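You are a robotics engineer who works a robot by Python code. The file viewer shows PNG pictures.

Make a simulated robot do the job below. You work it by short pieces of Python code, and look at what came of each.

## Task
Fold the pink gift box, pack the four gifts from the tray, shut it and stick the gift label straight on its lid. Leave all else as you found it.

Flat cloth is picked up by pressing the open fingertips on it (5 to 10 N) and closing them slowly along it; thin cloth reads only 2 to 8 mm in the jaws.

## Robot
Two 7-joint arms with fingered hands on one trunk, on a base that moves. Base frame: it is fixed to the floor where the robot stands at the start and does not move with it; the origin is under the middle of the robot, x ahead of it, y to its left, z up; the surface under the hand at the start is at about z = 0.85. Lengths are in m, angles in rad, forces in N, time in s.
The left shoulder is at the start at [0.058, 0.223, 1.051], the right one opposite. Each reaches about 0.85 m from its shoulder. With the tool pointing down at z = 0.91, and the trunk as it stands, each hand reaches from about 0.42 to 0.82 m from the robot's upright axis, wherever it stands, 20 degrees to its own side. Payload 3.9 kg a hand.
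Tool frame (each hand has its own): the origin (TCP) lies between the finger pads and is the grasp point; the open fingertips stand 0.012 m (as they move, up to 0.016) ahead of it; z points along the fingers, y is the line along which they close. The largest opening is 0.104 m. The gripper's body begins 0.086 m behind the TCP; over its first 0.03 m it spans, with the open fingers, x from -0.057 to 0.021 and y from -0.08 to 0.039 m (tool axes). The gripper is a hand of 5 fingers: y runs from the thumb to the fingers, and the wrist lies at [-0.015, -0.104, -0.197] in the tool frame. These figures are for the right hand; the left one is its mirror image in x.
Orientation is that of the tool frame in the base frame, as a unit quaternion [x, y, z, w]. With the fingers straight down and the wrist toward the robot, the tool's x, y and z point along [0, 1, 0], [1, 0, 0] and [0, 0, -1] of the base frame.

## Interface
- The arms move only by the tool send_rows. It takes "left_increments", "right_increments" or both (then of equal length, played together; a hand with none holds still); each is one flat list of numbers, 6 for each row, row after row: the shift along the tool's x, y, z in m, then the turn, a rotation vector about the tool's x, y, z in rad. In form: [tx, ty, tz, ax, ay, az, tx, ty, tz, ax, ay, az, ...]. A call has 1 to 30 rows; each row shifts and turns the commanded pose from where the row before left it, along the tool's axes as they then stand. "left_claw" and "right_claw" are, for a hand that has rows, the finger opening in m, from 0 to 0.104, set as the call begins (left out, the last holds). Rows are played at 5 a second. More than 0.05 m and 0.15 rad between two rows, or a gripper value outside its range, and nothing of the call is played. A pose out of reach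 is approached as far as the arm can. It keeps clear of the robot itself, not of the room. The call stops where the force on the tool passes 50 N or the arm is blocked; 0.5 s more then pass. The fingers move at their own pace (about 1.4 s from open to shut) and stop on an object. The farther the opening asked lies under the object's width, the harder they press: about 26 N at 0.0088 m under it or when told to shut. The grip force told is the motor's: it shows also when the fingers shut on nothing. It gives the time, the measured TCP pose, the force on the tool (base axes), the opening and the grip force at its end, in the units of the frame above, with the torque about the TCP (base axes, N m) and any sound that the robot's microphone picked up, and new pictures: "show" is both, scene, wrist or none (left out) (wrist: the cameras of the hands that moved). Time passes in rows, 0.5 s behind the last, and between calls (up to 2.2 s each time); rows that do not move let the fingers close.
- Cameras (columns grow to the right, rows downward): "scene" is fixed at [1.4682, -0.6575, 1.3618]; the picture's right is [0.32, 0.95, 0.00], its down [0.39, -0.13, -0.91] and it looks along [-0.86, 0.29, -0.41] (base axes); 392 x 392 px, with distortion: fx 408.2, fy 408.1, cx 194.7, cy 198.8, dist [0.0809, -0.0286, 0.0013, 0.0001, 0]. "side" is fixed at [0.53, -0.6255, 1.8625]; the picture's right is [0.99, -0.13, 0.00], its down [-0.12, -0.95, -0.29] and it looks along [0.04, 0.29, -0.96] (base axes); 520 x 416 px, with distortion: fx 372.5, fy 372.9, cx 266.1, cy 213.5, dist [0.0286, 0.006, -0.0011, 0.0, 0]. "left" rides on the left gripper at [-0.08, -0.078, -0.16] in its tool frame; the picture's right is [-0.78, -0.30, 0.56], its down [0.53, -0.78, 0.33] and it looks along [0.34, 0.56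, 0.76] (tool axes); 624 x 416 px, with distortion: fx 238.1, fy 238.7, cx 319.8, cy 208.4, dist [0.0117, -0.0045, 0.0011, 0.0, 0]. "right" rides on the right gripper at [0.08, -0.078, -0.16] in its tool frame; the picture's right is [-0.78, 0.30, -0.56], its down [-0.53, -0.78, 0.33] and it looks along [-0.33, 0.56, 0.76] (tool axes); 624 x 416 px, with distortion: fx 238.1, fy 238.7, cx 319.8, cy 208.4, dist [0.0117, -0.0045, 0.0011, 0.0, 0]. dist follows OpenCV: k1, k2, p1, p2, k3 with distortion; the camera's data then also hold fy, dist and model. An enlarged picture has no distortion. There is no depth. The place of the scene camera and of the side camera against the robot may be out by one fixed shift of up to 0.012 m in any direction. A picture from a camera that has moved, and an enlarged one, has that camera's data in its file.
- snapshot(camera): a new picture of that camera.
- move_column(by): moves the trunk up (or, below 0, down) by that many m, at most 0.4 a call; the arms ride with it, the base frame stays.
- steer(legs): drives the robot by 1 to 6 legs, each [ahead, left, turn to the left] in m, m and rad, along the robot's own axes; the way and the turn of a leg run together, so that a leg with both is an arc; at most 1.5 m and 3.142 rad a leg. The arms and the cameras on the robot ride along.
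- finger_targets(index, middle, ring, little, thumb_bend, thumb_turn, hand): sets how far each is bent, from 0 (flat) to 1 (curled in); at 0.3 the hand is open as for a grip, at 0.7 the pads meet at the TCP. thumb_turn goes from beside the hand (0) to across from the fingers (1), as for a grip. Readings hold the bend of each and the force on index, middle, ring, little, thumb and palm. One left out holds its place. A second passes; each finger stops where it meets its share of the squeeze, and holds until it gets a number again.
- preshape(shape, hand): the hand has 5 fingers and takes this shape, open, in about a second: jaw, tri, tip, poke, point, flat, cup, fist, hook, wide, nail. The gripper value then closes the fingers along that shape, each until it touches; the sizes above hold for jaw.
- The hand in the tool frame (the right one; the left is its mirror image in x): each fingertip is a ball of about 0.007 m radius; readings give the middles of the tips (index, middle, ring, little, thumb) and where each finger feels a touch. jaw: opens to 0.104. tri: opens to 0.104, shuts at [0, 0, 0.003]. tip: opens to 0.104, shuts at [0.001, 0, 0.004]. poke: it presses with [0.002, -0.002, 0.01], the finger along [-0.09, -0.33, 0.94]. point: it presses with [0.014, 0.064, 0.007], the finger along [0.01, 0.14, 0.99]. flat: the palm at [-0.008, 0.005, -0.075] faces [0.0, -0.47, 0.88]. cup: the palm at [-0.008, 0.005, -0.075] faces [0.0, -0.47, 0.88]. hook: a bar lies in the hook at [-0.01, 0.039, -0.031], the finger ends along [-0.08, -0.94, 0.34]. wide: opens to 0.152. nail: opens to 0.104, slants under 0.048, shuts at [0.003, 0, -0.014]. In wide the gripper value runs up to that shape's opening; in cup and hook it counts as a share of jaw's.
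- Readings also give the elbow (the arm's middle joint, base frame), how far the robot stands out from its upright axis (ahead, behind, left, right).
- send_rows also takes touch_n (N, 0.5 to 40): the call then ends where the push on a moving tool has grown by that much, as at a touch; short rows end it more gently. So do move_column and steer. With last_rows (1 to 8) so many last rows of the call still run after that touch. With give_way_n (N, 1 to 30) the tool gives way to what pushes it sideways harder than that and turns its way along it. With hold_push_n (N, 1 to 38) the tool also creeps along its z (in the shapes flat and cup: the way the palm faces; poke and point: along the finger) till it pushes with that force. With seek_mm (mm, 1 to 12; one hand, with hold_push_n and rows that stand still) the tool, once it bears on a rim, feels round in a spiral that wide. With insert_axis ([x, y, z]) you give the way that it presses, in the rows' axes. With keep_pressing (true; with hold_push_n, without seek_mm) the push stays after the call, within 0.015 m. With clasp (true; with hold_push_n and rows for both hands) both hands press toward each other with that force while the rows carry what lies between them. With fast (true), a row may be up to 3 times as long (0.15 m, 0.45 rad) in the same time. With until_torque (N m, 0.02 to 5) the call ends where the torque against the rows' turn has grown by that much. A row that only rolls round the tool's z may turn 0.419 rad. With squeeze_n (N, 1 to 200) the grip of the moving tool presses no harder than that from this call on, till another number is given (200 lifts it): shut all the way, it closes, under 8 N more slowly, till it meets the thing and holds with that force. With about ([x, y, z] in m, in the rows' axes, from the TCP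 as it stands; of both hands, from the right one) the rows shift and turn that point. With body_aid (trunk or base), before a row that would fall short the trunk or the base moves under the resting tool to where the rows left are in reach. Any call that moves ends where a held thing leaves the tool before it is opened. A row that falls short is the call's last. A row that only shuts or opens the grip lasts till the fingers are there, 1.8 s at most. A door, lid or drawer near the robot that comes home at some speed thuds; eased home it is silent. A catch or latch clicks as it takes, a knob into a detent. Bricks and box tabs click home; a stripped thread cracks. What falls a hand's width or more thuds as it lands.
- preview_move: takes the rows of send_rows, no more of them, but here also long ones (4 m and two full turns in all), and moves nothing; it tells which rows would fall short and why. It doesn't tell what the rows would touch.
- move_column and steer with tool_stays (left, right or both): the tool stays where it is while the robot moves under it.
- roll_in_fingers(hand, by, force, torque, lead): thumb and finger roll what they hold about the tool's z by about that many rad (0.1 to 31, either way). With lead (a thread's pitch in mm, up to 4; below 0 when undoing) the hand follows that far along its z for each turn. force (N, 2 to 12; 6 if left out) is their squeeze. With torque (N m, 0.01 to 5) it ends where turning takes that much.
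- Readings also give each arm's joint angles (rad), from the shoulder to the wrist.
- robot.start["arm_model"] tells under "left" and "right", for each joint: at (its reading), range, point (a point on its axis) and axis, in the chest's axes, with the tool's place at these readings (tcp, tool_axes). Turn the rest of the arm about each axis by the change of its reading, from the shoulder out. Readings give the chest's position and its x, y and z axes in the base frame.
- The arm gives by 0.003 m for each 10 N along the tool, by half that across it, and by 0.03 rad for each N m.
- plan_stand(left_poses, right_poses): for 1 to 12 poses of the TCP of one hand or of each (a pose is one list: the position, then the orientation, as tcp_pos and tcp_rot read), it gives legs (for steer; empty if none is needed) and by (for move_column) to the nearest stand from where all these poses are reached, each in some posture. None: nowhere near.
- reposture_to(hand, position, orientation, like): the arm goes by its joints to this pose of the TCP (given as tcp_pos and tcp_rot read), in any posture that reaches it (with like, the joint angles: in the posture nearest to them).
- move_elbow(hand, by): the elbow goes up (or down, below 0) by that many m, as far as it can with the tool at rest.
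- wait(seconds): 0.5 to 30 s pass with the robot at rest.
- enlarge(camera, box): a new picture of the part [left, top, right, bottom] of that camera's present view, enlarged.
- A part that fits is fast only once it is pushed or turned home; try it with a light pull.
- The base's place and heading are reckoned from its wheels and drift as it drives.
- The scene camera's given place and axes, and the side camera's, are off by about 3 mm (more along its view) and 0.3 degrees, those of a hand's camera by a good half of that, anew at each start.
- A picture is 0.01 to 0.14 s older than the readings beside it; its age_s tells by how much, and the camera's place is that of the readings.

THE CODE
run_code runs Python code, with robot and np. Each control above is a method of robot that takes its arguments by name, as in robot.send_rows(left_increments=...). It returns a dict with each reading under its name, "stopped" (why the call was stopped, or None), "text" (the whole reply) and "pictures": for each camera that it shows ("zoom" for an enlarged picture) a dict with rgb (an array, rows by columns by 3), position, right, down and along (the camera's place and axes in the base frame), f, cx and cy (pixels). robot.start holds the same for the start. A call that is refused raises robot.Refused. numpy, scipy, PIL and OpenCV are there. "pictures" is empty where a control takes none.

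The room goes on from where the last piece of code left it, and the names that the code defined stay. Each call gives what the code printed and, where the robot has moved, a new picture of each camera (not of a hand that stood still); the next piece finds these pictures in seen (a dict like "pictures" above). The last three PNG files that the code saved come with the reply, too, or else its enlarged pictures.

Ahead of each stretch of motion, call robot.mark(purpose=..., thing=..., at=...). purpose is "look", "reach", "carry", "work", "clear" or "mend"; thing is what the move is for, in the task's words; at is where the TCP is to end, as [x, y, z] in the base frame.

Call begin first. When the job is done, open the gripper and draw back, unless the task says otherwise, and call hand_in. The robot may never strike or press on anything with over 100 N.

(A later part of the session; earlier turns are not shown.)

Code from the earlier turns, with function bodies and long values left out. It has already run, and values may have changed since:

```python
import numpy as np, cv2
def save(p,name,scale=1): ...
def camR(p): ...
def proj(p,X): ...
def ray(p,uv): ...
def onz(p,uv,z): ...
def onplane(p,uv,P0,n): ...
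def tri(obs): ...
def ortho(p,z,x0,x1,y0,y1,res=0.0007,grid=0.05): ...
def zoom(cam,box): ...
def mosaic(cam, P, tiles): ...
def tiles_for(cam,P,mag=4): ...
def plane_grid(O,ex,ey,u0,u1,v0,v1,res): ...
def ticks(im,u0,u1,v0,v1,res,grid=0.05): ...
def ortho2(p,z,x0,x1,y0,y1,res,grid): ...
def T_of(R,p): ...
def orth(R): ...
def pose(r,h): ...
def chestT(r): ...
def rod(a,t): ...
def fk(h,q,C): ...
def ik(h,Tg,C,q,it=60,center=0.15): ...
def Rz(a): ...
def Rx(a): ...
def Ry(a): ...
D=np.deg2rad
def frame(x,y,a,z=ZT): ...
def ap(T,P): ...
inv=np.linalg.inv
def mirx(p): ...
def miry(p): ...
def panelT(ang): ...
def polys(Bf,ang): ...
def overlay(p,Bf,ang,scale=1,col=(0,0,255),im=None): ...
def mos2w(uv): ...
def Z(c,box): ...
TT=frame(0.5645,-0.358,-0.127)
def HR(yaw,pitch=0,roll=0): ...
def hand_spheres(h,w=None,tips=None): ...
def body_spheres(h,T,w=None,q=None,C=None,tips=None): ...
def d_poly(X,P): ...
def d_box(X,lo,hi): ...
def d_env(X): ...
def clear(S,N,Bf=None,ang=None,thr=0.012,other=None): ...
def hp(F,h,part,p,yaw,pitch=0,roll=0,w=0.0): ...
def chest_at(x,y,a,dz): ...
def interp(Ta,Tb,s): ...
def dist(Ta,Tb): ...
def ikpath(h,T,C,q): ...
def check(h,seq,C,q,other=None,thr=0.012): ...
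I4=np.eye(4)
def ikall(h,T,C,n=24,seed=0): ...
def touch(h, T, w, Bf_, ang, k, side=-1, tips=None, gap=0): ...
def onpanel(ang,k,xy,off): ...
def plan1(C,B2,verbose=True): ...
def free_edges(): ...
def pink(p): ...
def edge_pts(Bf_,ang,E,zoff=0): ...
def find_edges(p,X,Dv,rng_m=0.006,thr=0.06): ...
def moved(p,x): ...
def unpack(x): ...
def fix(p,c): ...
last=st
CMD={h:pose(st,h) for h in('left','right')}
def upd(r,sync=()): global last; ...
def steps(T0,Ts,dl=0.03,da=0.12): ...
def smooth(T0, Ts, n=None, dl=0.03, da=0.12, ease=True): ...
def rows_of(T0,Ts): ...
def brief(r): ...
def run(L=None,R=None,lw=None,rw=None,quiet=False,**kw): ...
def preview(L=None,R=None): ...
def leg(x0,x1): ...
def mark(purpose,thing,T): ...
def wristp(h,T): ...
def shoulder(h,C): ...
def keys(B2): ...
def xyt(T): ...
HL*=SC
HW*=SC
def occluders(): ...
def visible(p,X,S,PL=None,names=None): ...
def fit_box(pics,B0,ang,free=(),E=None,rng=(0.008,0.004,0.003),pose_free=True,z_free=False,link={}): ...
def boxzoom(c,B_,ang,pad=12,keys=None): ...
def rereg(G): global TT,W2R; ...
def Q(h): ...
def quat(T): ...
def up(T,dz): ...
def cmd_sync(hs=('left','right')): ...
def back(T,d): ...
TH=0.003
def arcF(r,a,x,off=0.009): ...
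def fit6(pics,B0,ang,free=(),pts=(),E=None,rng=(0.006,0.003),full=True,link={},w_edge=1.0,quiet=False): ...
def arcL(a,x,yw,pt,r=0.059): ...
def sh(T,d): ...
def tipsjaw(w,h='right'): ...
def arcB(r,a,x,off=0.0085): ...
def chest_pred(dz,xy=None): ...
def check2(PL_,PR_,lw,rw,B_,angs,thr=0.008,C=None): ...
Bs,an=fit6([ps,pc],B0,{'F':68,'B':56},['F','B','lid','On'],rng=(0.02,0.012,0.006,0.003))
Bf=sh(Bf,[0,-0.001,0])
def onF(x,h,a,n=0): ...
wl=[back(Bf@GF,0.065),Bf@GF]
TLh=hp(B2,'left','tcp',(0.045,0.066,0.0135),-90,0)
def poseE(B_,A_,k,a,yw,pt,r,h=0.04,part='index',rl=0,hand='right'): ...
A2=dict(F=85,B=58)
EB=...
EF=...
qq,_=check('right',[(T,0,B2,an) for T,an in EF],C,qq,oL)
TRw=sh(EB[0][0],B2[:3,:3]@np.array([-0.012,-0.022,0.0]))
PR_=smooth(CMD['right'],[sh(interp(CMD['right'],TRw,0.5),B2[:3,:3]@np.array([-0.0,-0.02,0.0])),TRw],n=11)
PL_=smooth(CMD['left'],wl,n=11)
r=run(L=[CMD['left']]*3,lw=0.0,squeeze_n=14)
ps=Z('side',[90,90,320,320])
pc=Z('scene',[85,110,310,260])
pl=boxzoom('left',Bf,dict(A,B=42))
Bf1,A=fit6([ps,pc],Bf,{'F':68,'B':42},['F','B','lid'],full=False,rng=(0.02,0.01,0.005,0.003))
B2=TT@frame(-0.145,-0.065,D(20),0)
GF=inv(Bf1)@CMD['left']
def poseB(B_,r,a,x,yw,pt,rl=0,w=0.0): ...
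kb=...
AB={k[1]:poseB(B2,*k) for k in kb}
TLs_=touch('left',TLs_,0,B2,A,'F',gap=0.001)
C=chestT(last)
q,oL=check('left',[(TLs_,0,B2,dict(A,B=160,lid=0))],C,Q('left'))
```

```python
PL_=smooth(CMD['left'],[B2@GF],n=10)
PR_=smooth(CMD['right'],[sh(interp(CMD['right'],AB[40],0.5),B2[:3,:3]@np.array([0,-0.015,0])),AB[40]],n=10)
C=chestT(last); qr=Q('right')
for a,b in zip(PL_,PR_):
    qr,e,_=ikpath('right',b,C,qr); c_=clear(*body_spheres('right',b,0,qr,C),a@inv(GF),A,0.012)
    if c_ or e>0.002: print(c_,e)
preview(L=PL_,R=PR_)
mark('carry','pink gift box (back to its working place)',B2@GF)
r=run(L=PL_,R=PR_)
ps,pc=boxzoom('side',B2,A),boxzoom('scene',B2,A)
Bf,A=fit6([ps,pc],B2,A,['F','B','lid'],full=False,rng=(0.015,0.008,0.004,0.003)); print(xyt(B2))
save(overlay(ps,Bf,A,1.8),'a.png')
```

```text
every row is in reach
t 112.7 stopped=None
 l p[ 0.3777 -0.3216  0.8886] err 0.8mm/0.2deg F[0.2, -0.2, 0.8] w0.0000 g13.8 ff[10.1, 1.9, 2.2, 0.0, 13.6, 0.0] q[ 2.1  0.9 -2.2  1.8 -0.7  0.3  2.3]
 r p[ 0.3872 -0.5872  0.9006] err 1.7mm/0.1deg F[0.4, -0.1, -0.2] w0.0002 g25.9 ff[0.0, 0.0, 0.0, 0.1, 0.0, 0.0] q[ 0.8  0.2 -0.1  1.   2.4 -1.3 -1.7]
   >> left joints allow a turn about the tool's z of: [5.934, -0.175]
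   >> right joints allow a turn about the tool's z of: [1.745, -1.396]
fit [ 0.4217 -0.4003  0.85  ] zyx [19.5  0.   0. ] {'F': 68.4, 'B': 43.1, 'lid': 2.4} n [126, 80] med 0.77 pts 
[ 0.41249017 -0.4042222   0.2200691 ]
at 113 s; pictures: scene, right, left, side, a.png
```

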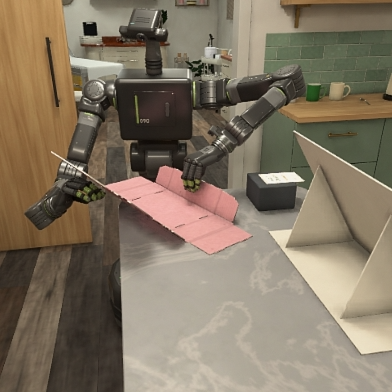

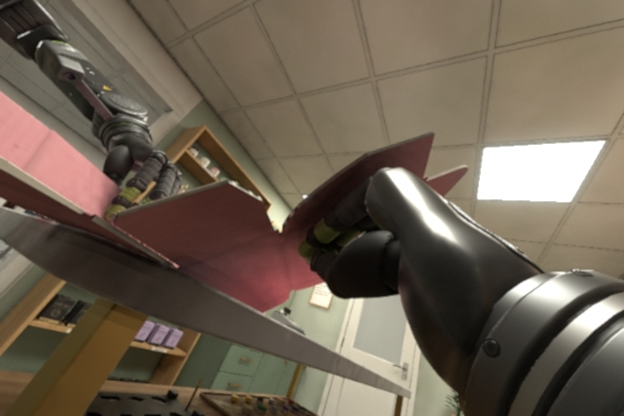

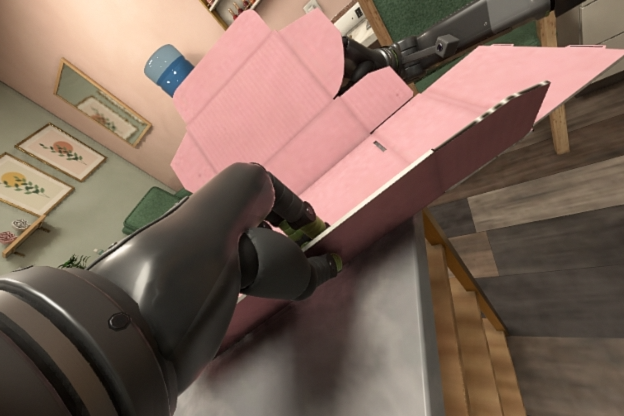

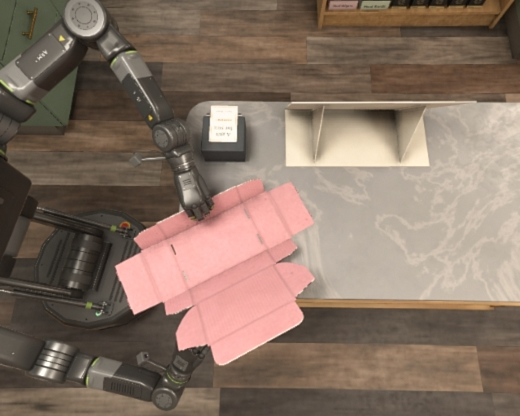

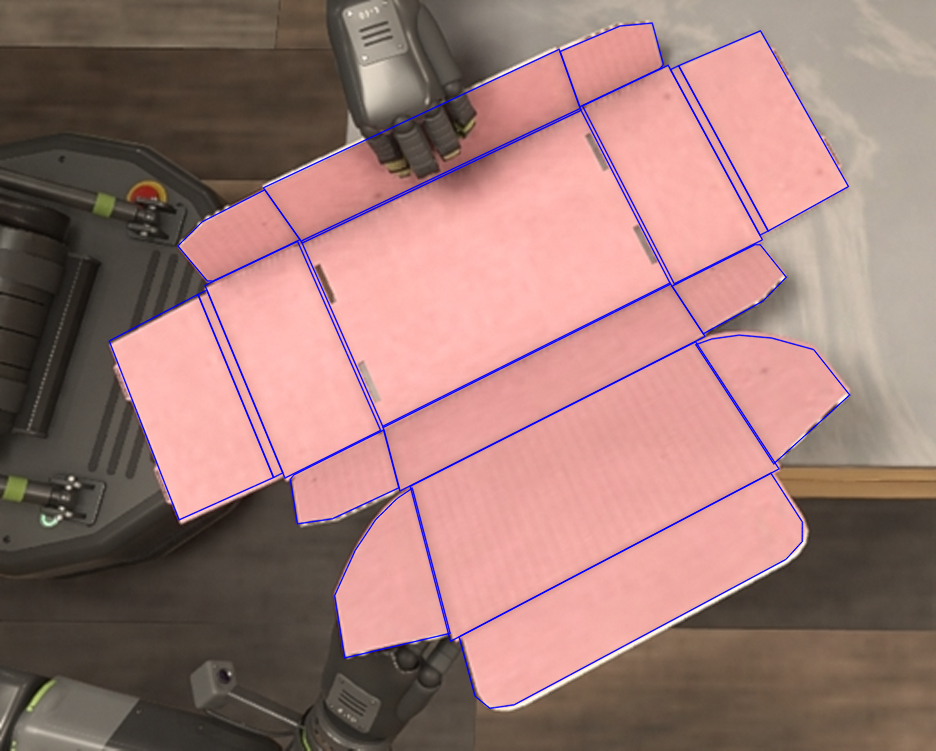

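```python
Bf=sh(Bf,[0,-0.001,0]); A={'F':68,'B':47}
TLs_=touch('left',hp(Bf,'left','middle',(-0.092,HW+0.0135,0.013),-88,88),0,Bf,A,'F',gap=0.001); print(ap(inv(Bf),TLs_[:3,3]))
T0=CMD['left']
w1=[back(T0,0.004),back(T0,0.03),back(T0,0.052)]
w2=[hp(Bf,'left','tcp',(-0.05,0.135,0.075),-90,45),hp(Bf,'left','tcp',(-0.095,0.135,0.03),-88,76),sh(TLs_,Bf[:3,:3]@np.array([0,0.012,0.0])),TLs_]
P1=[w1[0]]+smooth(w1[0],w1[1:],n=3); P2=smooth(P1[-1],w2,n=14)
q,oL=check('left',[(T,0.035,Bf,A) for T in P1]+[(T,max(0.035-0.015*i,0),Bf,A) for i,T in enumerate(P2)],chestT(last),Q('left'),thr=0.008)
AB={k[1]:poseB(Bf,*k) for k in kb}
preview(L=P1+P2)
```

```text
[-0.10313525  0.09693722  0.01013429]
l ok [ 2.1  0.9 -2.2  1.8 -0.7  0.3  2.4] elz 1.15 []
l ok [ 2.2  0.9 -2.2  1.8 -0.7  0.3  2.4] elz 1.16 []
l ok [ 2.2  0.9 -2.2  1.9 -0.8  0.4  2.4] elz 1.16 []
l ok [ 2.2  1.  -2.2  1.9 -0.8  0.4  2.5] elz 1.16 []
l ok [ 2.2  1.  -2.2  1.9 -0.8  0.4  2.5] elz 1.15 []
l ok [ 2.1  1.1 -2.1  2.  -0.8  0.3  2.4] elz 1.13 []
l ok [ 2.   1.2 -2.1  2.  -0.8  0.2  2.3] elz 1.11 []
l ok [ 1.8  1.3 -1.9  2.1 -0.7  0.1  2.2] elz 1.08 []
l ok [ 1.5  1.3 -1.5  2.1 -0.6  0.1  1.9] elz 1.05 []
l ok [ 0.9  1.3 -1.   2.2 -0.4  0.1  1.7] elz 1.00 []
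l ok [ 0.5  1.2 -0.6  2.2 -0.4  0.1  1.5] elz 0.95 []
l ok [ 0.2  1.  -0.4  2.2 -0.4  0.2  1.3] elz 0.90 []
l ok [ 0.1  0.9 -0.3  2.1 -0.4  0.3  1.2] elz 0.86 []
l ok [ 0.   0.7 -0.3  2.1 -0.4  0.4  1.1] elz 0.83 []
l ok [ 0.   0.6 -0.2  2.  -0.4  0.5  1.1] elz 0.80 []
l ok [ 0.   0.5 -0.2  1.9 -0.4  0.7  1. ] elz 0.79 []
l ok [ 0.   0.4 -0.2  1.8 -0.4  0.8  0.9] elz 0.77 ['ringTip-table 8']
l ok [ 0.1  0.4 -0.3  1.8 -0.4  0.8  0.9] elz 0.77 ['ringTip-table 7', 'indexTip-F 1', 'indexTip-eFn 3']
every row is in reach
at 113 s; pictures: scene, side
```

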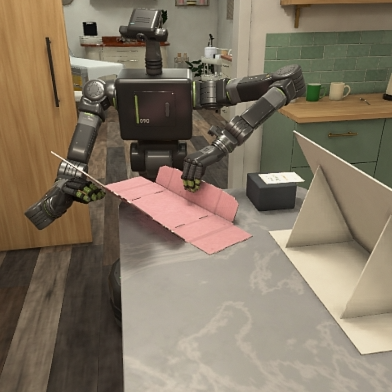

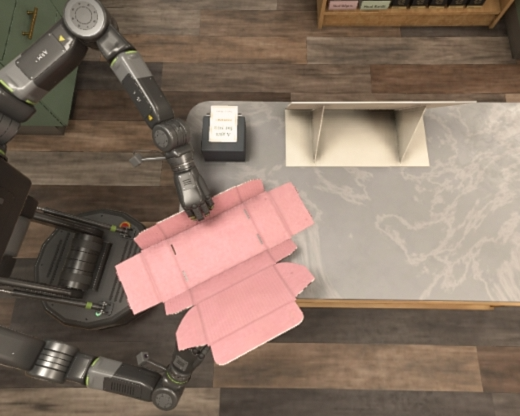

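```python
mark('reach','front wall of the gift box (stop for the blank)',TLs_)
r=run(L=P1,lw=0.035,quiet=True)
r=run(L=P2,lw=0.0,squeeze_n=200)
ps,pc=boxzoom('side',Bf,A),boxzoom('scene',Bf,A)
Bf,A=fit6([ps,pc],Bf,A,['F','B','lid'],full=False,rng=(0.012,0.006,0.003)); Bf=sh(Bf,[0,-0.001,0])
print(clear(*body_spheres('left',pose(last,'left'),None,tips=last['left_fingertips']),Bf,A,0.02),clear(*body_spheres('right',pose(last,'right'),None,tips=last['right_fingertips']),Bf,A,0.02))
```

```text
t 117.6 stopped=None
 l p[ 0.2915 -0.346   0.8596] err 1.8mm/0.3deg F[-1.1, -0.4, 0.2] w0.0000 g26.0 ff[0.0, 0.0, 0.0, 0.0, 0.1, 0.1] q[ 0.1  0.5 -0.4  1.8 -0.1  0.7  0.7]
 r p[ 0.3872 -0.5877  0.9005] err 2.1mm/0.2deg F[-0.1, -0.3, 0.8] w0.0002 g26.1 ff[0.0, 0.1, 0.0, 0.1, 0.0, 0.0] q[ 0.8  0.2 -0.1  1.   2.4 -1.3 -1.7]
   >> left joints allow a turn about the tool's z of: [3.665, -1.571]
fit [ 0.4116 -0.3958  0.85  ] zyx [22.4  0.   0. ] {'F': 68.7, 'B': 41.8, 'lid': 3.3} n [132, 124] med 0.81 pts 
['ringTip-table 5', 'middleTip-floor 8', 'indexTip-F -2', 'indexTip-eFn 11', 'indexTip-On 18'] ['indexTip-B 17', 'index-lid 7', 'index-fn 3']
at 118 s; pictures: scene, left, side, 251_zoom.png, 253_zoom.png
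```

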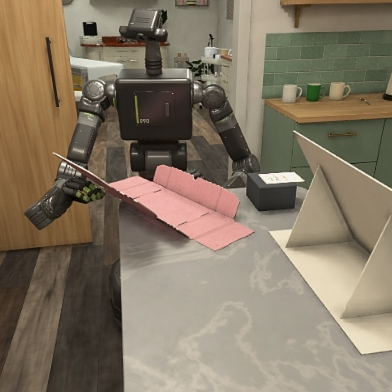

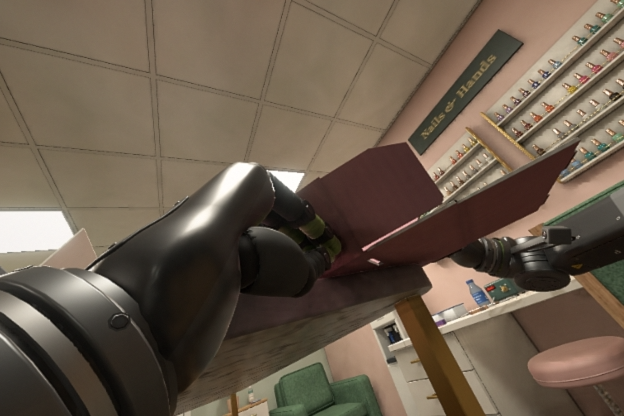

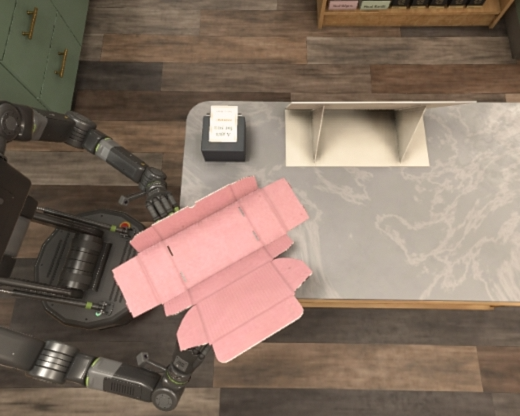

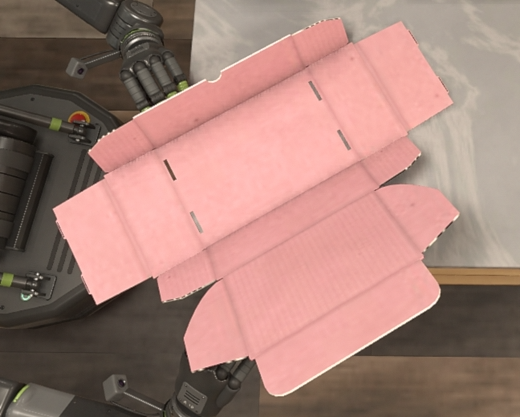

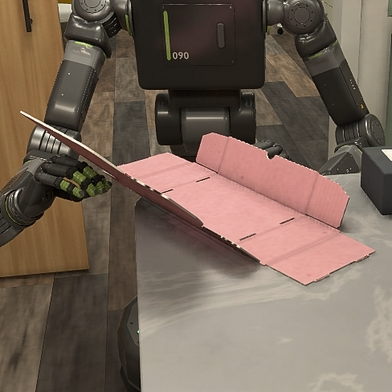

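```python
print(ap(inv(Bf),ap(pose(last,'left'),last['left_fingertips'])).round(3))
AB={k[1]:poseB(Bf,*k) for k in kb}; AB[130]=poseB(Bf,0.096,130,-0.06,45,31)
PR_=smooth(CMD['right'],[AB[a] for a in(60,80,100,120,130)],n=16); preview(R=PR_+[AB[140],AB[159]])
mark('work','back wall of the gift box (fold it deep)',AB[159])
r=run(R=PR_)
an=dict(A,B=130,lid=2)
ps,pc=boxzoom('side',Bf,an),boxzoom('scene',Bf,an)
Bs,an=fit6([ps,pc],Bf,an,['F','B','lid'],rng=(0.02,0.01,0.005,0.003))
save(overlay(pc,Bs,an,2.4),'a.png')
```

```text
[[-0.097  0.089  0.014]
 [-0.08   0.09   0.011]
 [-0.064  0.092  0.012]
 [-0.049  0.104  0.015]
 [-0.09   0.092  0.009]]
every row is in reach
t 121.3 stopped=None
 l p[ 0.2911 -0.3448  0.8611] err 1.4mm/0.2deg F[-0.7, 2.2, -0.6] w0.0000 g26.0 ff[0.1, 0.0, 0.0, 0.0, 0.1, 0.0] q[ 0.1  0.5 -0.4  1.8 -0.1  0.7  0.7]
 r p[ 0.3552 -0.4484  0.9389] err 2.0mm/0.2deg F[1.1, -1.4, 0.2] w0.0002 g25.4 ff[0.0, 0.0, 0.0, 0.0, 0.1, 0.0] q[ 1.2  0.4 -0.8  1.4  1.8 -1.1 -0.8]
   >> right joints allow a turn about the tool's z of: [4.014, -2.094]
fit [ 0.4139 -0.3924  0.8495] zyx [24.4  0.1  0.2] {'F': 68.3, 'B': 131.5, 'lid': -2.0} n [73, 91] med 0.38 pts
at 121 s; pictures: scene, right, left, side, a.png
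```

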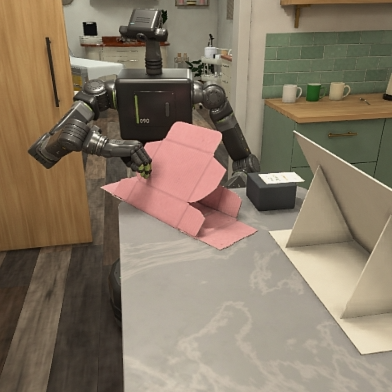

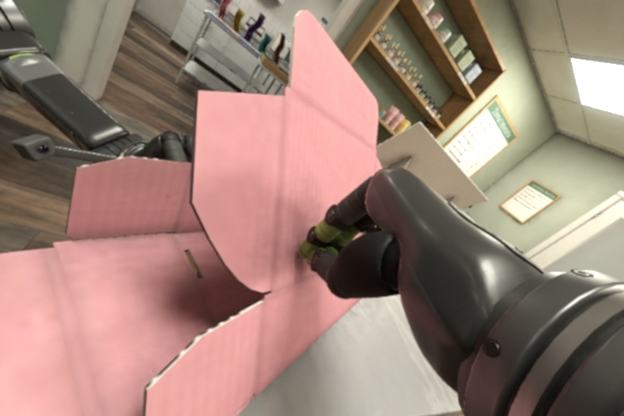

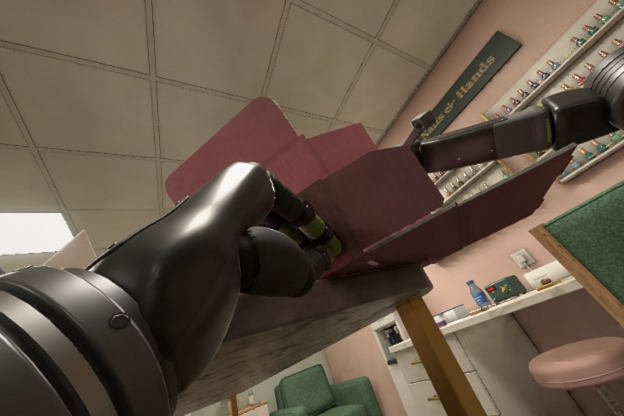

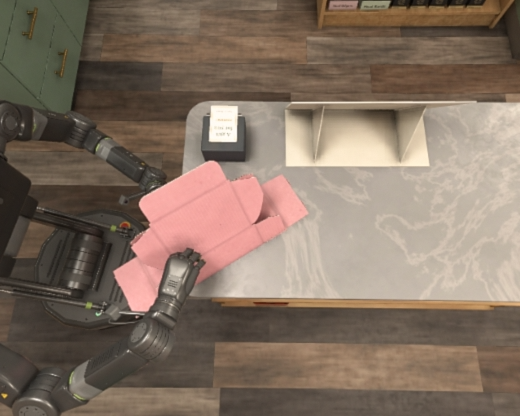

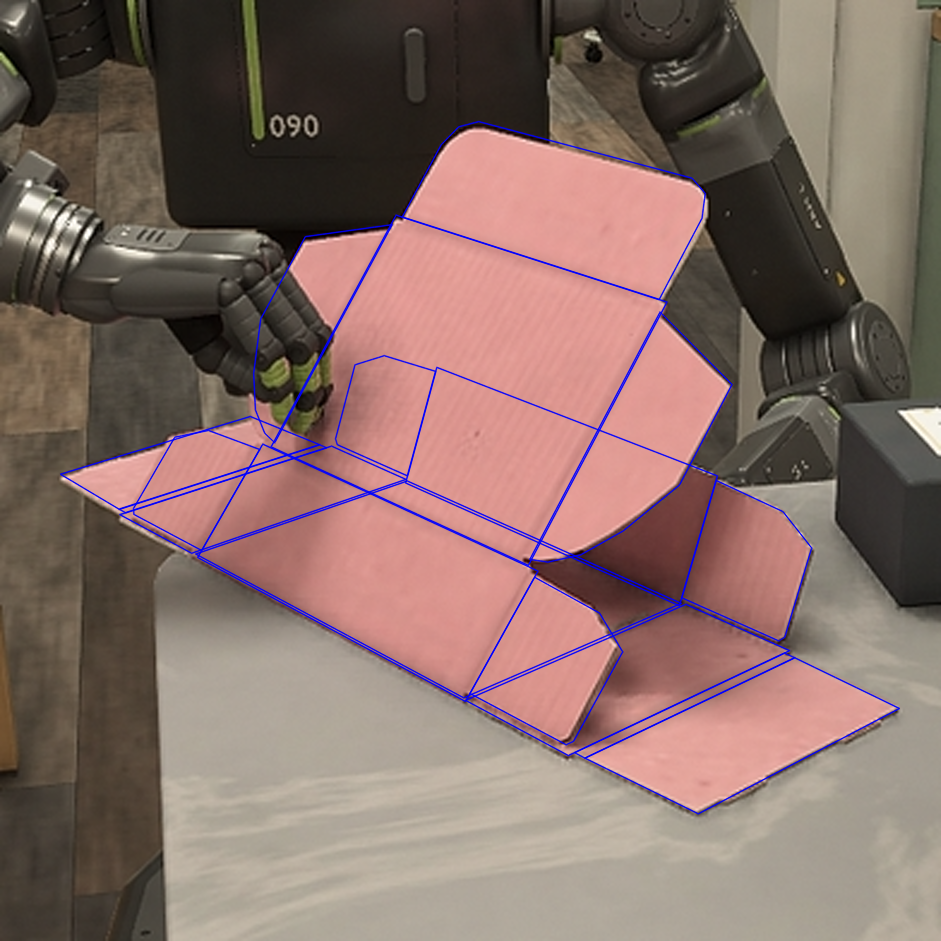

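```python
Bf=frame(0.4139,-0.3935,D(24.4))
K2={a:poseB(Bf,r_,a,-0.055,45,pt) for r_,a,pt in[(0.092,143,22),(0.086,155,13),(0.080,166,6)]}
_=check('right',[(K2[a],0,Bf,dict(A,B=a,lid=0 if a<160 else -10)) for a in K2],chestT(last),Q('right'),body_spheres('left',pose(last,'left'),0))
r=run(R=smooth(CMD['right'],list(K2.values()),n=9)+[K2[166]]*4)
an=dict(A,B=164,lid=-6)
ps,pc,pr=boxzoom('side',Bf,an),boxzoom('scene',Bf,an),boxzoom('right',Bf,an)
Bs,an=fit6([ps,pc],Bf,an,['F','B','lid'],rng=(0.012,0.006,0.003))
save(overlay(pc,Bs,an,2.4),'a.png')
```

```text
r ok [ 1.3  0.4 -0.9  1.4  1.7 -1.2 -0.8] elz 0.96 ['indexTip-lid 0']
r ok [ 1.3  0.4 -1.   1.4  1.6 -1.2 -0.7] elz 0.97 ['middleTip-B 10', 'indexTip-lid 0']
r ok [ 1.4  0.3 -1.   1.4  1.6 -1.3 -0.6] elz 0.98 ['middleTip-B 5', 'indexTip-lid -3']
t 124.2 stopped=None
 l p[ 0.2899 -0.3424  0.8599] err 3.0mm/0.2deg F[-1.2, 4.5, -2.7] w0.0000 g26.2 ff[0.0, 3.5, 0.0, 0.0, 0.0, 0.0] q[ 0.1  0.5 -0.4  1.8 -0.1  0.8  0.7]
 r p[ 0.3552 -0.4146  0.9084] err 22.3mm/1.1deg F[2.6, -0.2, 34.4] w0.0002 g26.2 ff[54.9, 0.0, 0.0, 0.1, 0.0, 0.0] q[ 1.4  0.3 -1.   1.4  1.6 -1.3 -0.6]
   >> right joints allow a turn about the tool's z of: [3.491, -1.222]
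fit [ 0.4153 -0.3915  0.8496] zyx [25.3  0.1  0.1] {'F': 56.3, 'B': 149.7, 'lid': 18.2} n [69, 73] med 0.50 pts
at 125 s; pictures: scene, right, side, a.png
```

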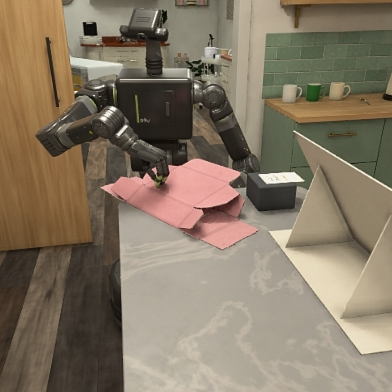

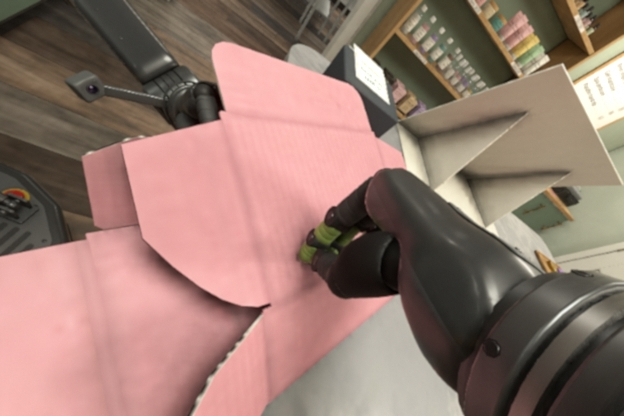

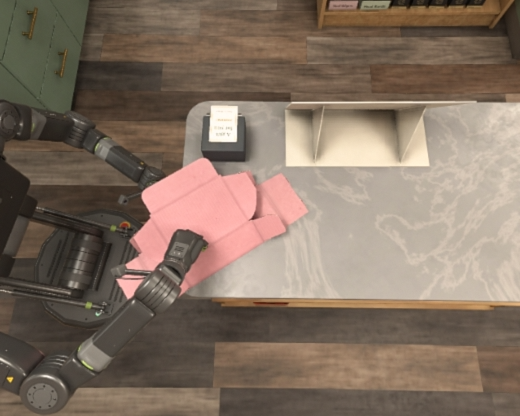

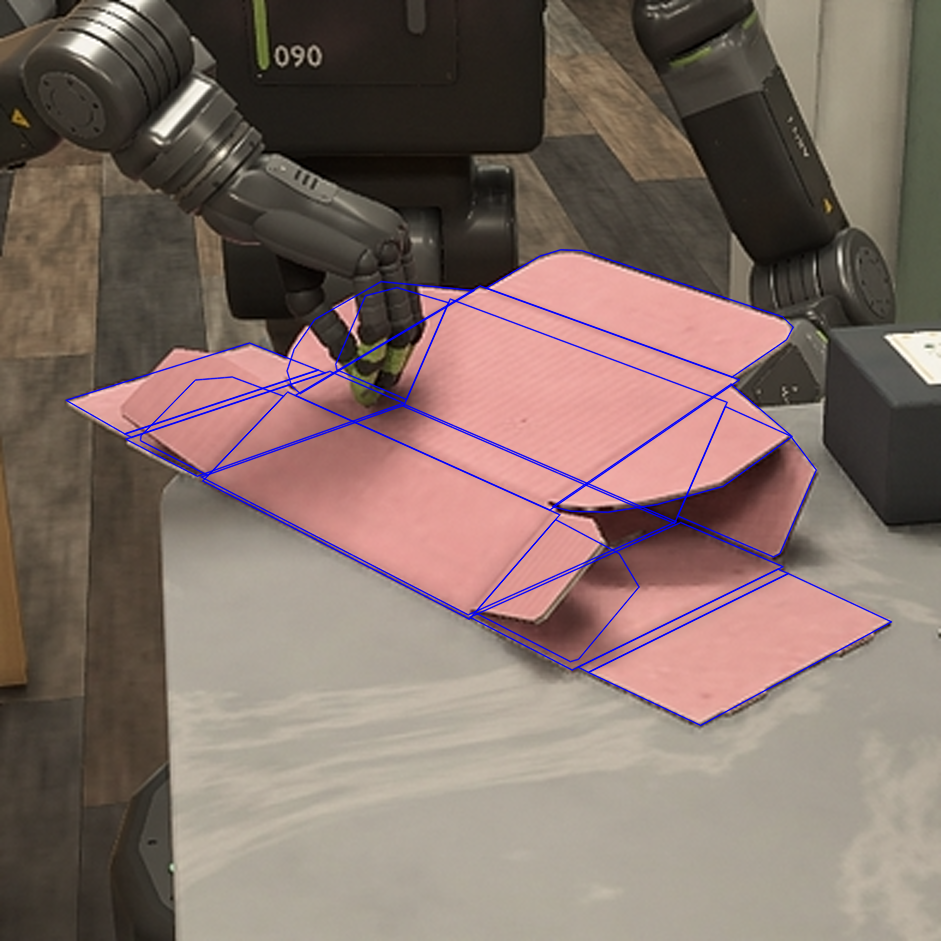

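```python
Bf=frame(0.4150,-0.3928,D(25.0)); cmd_sync(('right',))
K3=[poseB(Bf,*k) for k in[(0.090,145,-0.06,45,20),(0.095,125,-0.07,42,32),(0.098,100,-0.08,38,45),(0.098,75,-0.085,34,56),(0.09,55,-0.095,30,62)]]
PR_=smooth(CMD['right'],K3,n=15); preview(R=PR_)
mark('clear','back wall of the gift box',K3[-1])
r=run(R=PR_)
an=dict(F=66,B=66,lid=3,eBn=-5,eBp=-5)
ps,pc=boxzoom('side',Bf,an),boxzoom('scene',Bf,an)
Bs,an=fit6([ps,pc],Bf,an,['F','B','lid','eBn','eBp'],rng=(0.025,0.012,0.006,0.003),full=False)
save(overlay(pc,Bs,an,2.4),'a.png'); save(overlay(ps,Bs,an,1.8),'b.png')
```

```text
right cmd-meas [ -1.2  -2.2 -22.3]
every row is in reach
t 131.2 stopped=None
 l p[ 0.2919 -0.3451  0.8601] err 0.7mm/0.2deg F[-0.1, 0.1, -0.4] w0.0000 g26.0 ff[0.1, 0.0, 0.0, 0.1, 0.0, 0.0] q[ 0.1  0.5 -0.4  1.8 -0.1  0.7  0.7]
 r p[ 0.3812 -0.5669  0.9125] err 3.0mm/1.1deg F[1.2, -0.7, 0.5] w0.0002 g26.2 ff[0.1, 0.1, 0.1, 0.1, 0.1, 0.0] q[ 0.8  0.4 -0.4  1.2  2.2 -1.1 -1.4]
   >> right joints allow a turn about the tool's z of: [0.698, -1.745]
fit [ 0.4161 -0.3942  0.85  ] zyx [25.2  0.   0. ] {'F': 60.3, 'B': 75.7, 'lid': -0.4, 'eBn': -12.5, 'eBp': -18.1} n [84, 41] med 0.44 pts
at 131 s; pictures: scene, right, left, side, a.png, b.png
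```

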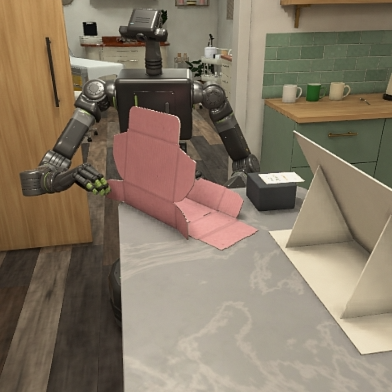

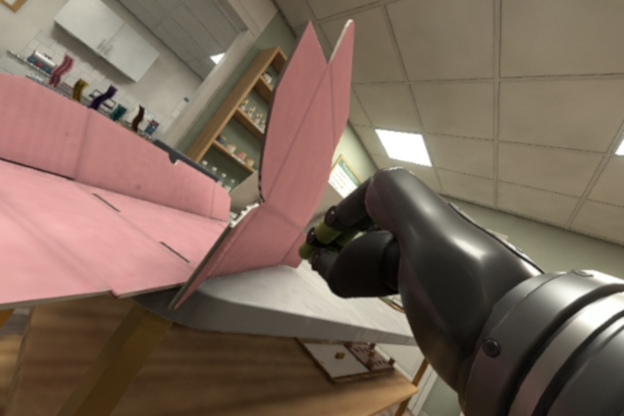

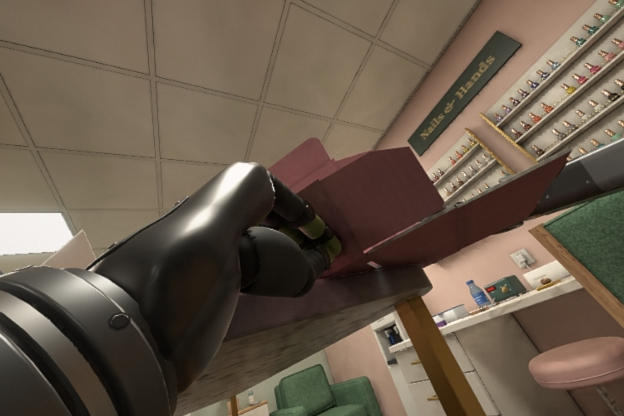

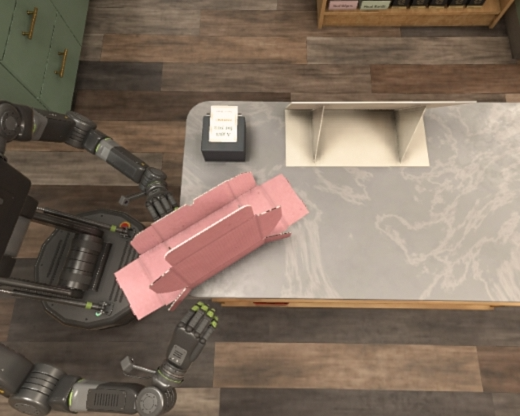

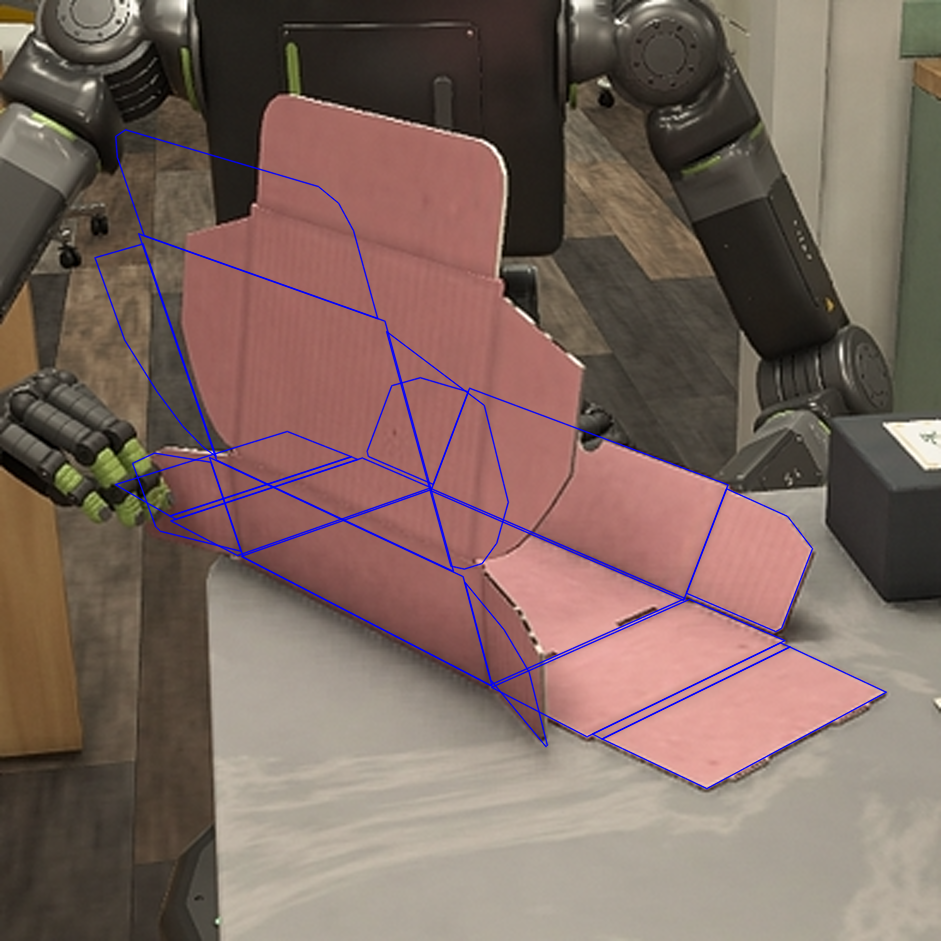

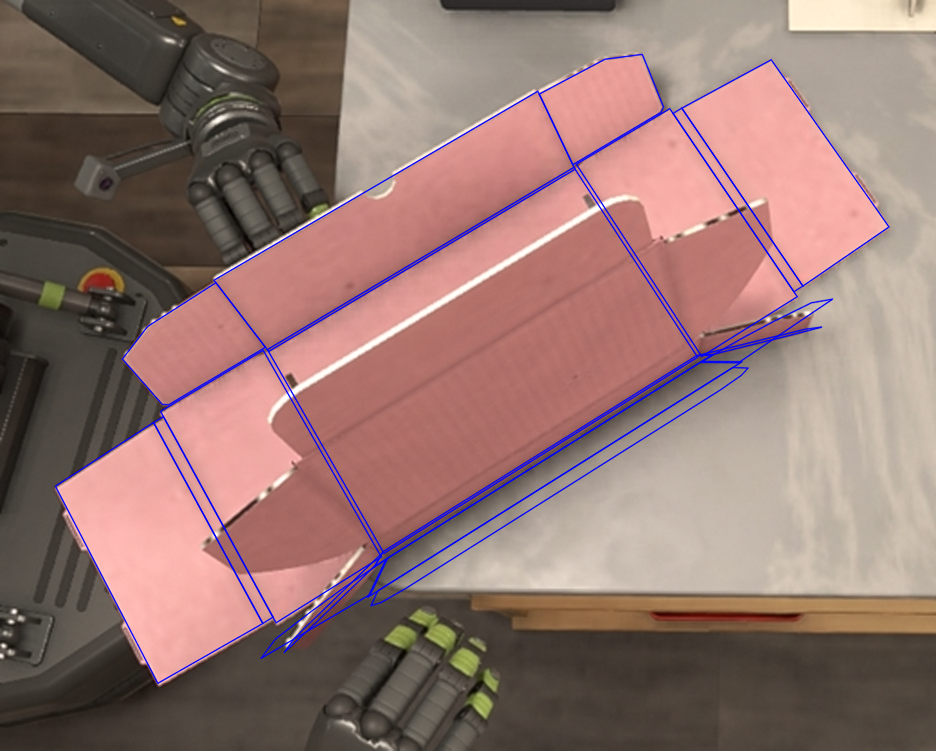

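```python
pr=boxzoom('right',Bs,an)
Bf,A=fit6([ps,pc],Bs,dict(F=60,B=84,lid=13,eBn=-20,eBp=-20),['F','B','lid','eBn','eBp','tuck'],rng=(0.02,0.012,0.006,0.003),full=False)
fit6([pr],Bf,A,['F','B','lid','eBn'],rng=(0.01,0.006,0.003),full=False)
save(overlay(pc,Bf,A,2.4),'a.png'); save(overlay(pr,Bf,A,1.5),'b.png')
```

```text
fit [ 0.4165 -0.3946  0.85  ] zyx [25.4  0.   0. ] {'F': 59.7, 'B': 85.2, 'lid': 14.3, 'eBn': -19.2, 'eBp': -19.1, 'tuck': 0.0} n [111, 94] med 0.36 pts 
fit [ 0.4192 -0.3936  0.85  ] zyx [25.9  0.   0. ] {'F': 58.8, 'B': 86.3, 'lid': 13.5, 'eBn': -19.4} n [86] med 0.51 pts
at 131 s; pictures: a.png, b.png
```

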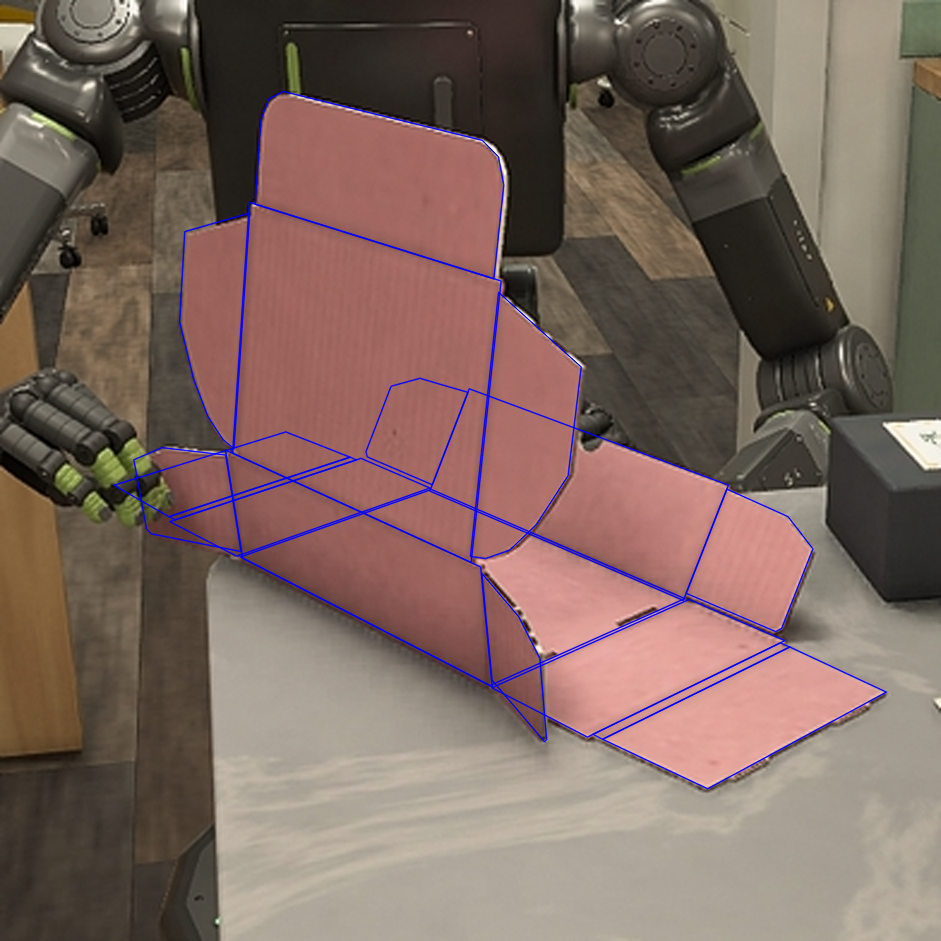

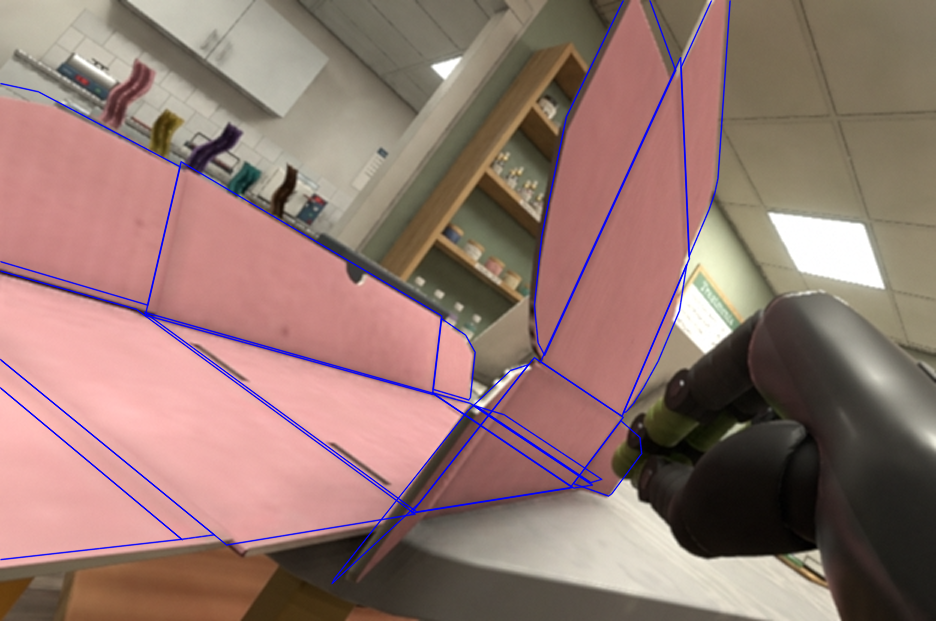

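```python
Bf=frame(0.4175,-0.3947,D(25.5)); A=dict(F=60,B=85,lid=14,eBn=-19,eBp=-19); cmd_sync(); C=chestT(last)
TLh=hp(Bf,'left','tcp',(0.04,0.087,0.0175),-90,-4)
print(ap(inv(Bf)@TLh,tipsjaw(0.1,'left')).round(4))
wl=[hp(Bf,'left','tcp',(-0.09,0.15,0.02),-88,80),hp(Bf,'left','tcp',(-0.05,0.15,0.10),-90,45),hp(Bf,'left','tcp',(0.02,0.10,0.105),-90,12),hp(Bf,'left','tcp',(0.04,0.089,0.06),-90,-2),up(TLh,0.003)]
PL_=smooth(CMD['left'],wl,n=22)
EB=[poseE(Bf,dict(A,F=80,B=b),'eBn',*k) for b,k in[(85,(-19,35,50,0.060)),(87,(15,22,50,0.060)),(87,(50,5,48,0.058)),(86,(85,-13,45,0.056)),(83,(112,-30,42,0.054)),(80,(135,-45,40,0.052))]]
TRw=sh(EB[0][0],Bf[:3,:3]@np.array([0.003,-0.012,0]))
PR_=smooth(CMD['right'],[TRw],n=8); PR_+=[PR_[-1]]*(22-8)
print(check2(PL_,PR_,lambda i:min(0.1,max(0,0.015*(i-4))),0,Bf,A))
qq,oL=check('left',[(TLh,0.1,Bf,A)],C,Q('left'))
qq,_=check('right',[(T,0,Bf,an) for T,an in EB],C,Q('right'),oL)
preview(L=PL_,R=PR_); preview(R=[TRw]+[T for T,an in EB])
```

```text
left cmd-meas [ 0.3  0.4 -0.3]
right cmd-meas [ 0.3 -0.  -0.9]
[[0.034  0.0299 0.01  ]
 [0.051  0.0299 0.0095]
 [0.068  0.0286 0.0134]
 [0.083  0.0273 0.0328]
 [0.04   0.1445 0.019 ]]
21 L ['middleTip-table 5', 'middleTip-floor 2', 'thumb-F -2'] R [] err 0 0
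(array([ 1.68879604,  0.80488078, -1.55374734,  1.61829967,  1.56256334,
       -1.00214234, -0.00748549]), array([ 0.75865479,  0.42966715, -0.14988672,  1.34376603,  1.90013799,
       -1.35511687, -1.19360384]))
l ok [ 2.   0.7 -2.1  1.6  1.9 -0.7 -0.1] elz 1.15 ['middleTip-table 2', 'middleTip-floor -1', 'thumb-F -4']
r ok [ 0.8  0.6 -0.3  1.4  2.1 -1.2 -1.2] elz 0.86 ['index-eBn 0']
r ok [ 0.5  0.6 -0.3  1.8  1.9 -0.8 -1. ] elz 0.84 ['indexTip-eBn 0']
r ok [ 0.5  0.7 -0.4  2.1  1.1 -0.5 -0.2] elz 0.83 ['indexTip-eBn -0']
r ok [ 0.4  0.2 -0.4  2.2  0.3 -0.9  0.1] elz 0.77 ['indexTip-eBn 0', 'little-fn 11']
r ok [ 0.4 -0.  -0.5  2.2 -0.2 -1.1  0.3] elz 0.76 ['indexTip-eBn 0', 'little-fn 10']
r ok [ 0.5 -0.1 -0.6  2.  -0.6 -1.2  0.5] elz 0.78 ['littleTip-B 11', 'indexTip-eBn 0']
every row is in reach
every row is in reach
at 131 s; pictures: scene, side
```

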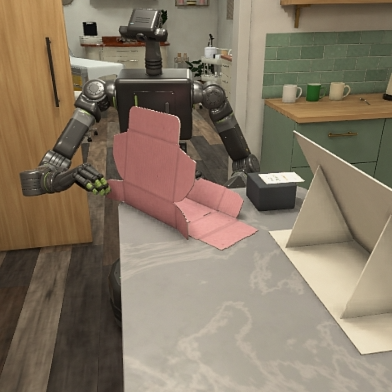

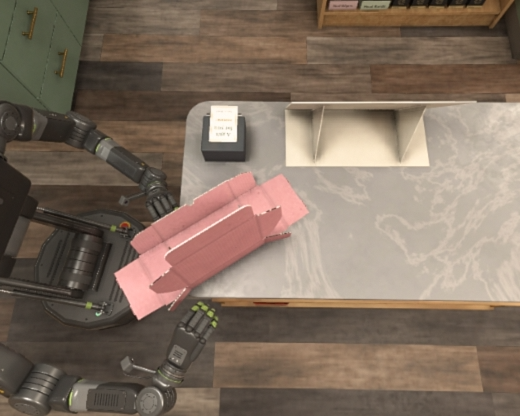

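```python
mark('reach','floor of the gift box (hold it) and its back ear',TLh)
r=run(L=PL_[:4],R=PR_[:4],quiet=True)
r=run(L=PL_[4:],R=PR_[4:],lw=0.10)
mark('work','floor of the gift box (hold it down)',TLh)
r=run(L=[CMD['left']]*3,hold_push_n=20,keep_pressing=True); print(r['left_fingertips'],r['left_bend'],r.get('left_touch'))
ps,pc=boxzoom('side',Bf,A),boxzoom('scene',Bf,A)
Bs,an=fit6([ps,pc],Bf,A,['F','B','lid','eBn'],rng=(0.012,0.006,0.003),full=False)
save(overlay(pc,Bs,an,2.4),'a.png')
```

```text
t 137.2 stopped=None
 l p[ 0.4159 -0.2989  0.8707] err 0.3mm/0.2deg F[0.6, 0.1, 0.5] w0.0963 g0.1 ff[0.0, 0.0, 0.1, 0.0, 0.1, 0.0] q[ 1.7  0.8 -1.6  1.6  1.6 -1.  -0. ]
 r p[ 0.3212 -0.5844  0.8885] err 1.5mm/0.1deg F[0.2, 0.1, 0.9] w0.0002 g26.1 ff[0.1, 0.0, 0.1, 0.1, 0.0, 0.0] q[ 0.8  0.6 -0.4  1.4  2.2 -1.2 -1.3]
   >> left joints allow a turn about the tool's z of: [1.745, -3.316]
   >> right joints allow a turn about the tool's z of: [0.873, -1.92]
t 138.3 stopped=None
 l p[ 0.4157 -0.2998  0.8663] err 4.3mm/2.1deg F[-2.0, 1.7, 15.3] w0.0958 g0.1 ff[0.1, 15.9, 0.0, 0.0, 0.1, 0.1] q[ 1.7  0.8 -1.6  1.6  1.6 -0.9 -0. ]
 r p[ 0.3205 -0.5842  0.8886] err 2.2mm/0.2deg F[-0.6, -0.4, -0.3] w0.0002 g26.2 ff[0.0, 0.0, 0.0, 0.0, 0.0, 0.0] q[ 0.8  0.6 -0.4  1.4  2.2 -1.2 -1.3]
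   >> left joints allow a turn about the tool's z of: [1.92, -3.316]
[[-0.0064, 0.0563, 0.0029], [0.0105, 0.0562, 0.0024], [0.028, 0.0566, 0.0001], [0.0434, 0.0536, -0.0168], [-0.0004, -0.0579, 0.0018]] [0.31, 0.33, 0.32, 0.35, 0.34, 0.98] [None, [0.0081, 0.0579, 0.0111], None, None, None]
fit [ 0.4168 -0.3947  0.85  ] zyx [25.4  0.   0. ] {'F': 59.2, 'B': 85.4, 'lid': 14.1, 'eBn': -19.0} n [103, 97] med 0.35 pts
at 138 s; pictures: scene, right, left, side, a.png
```

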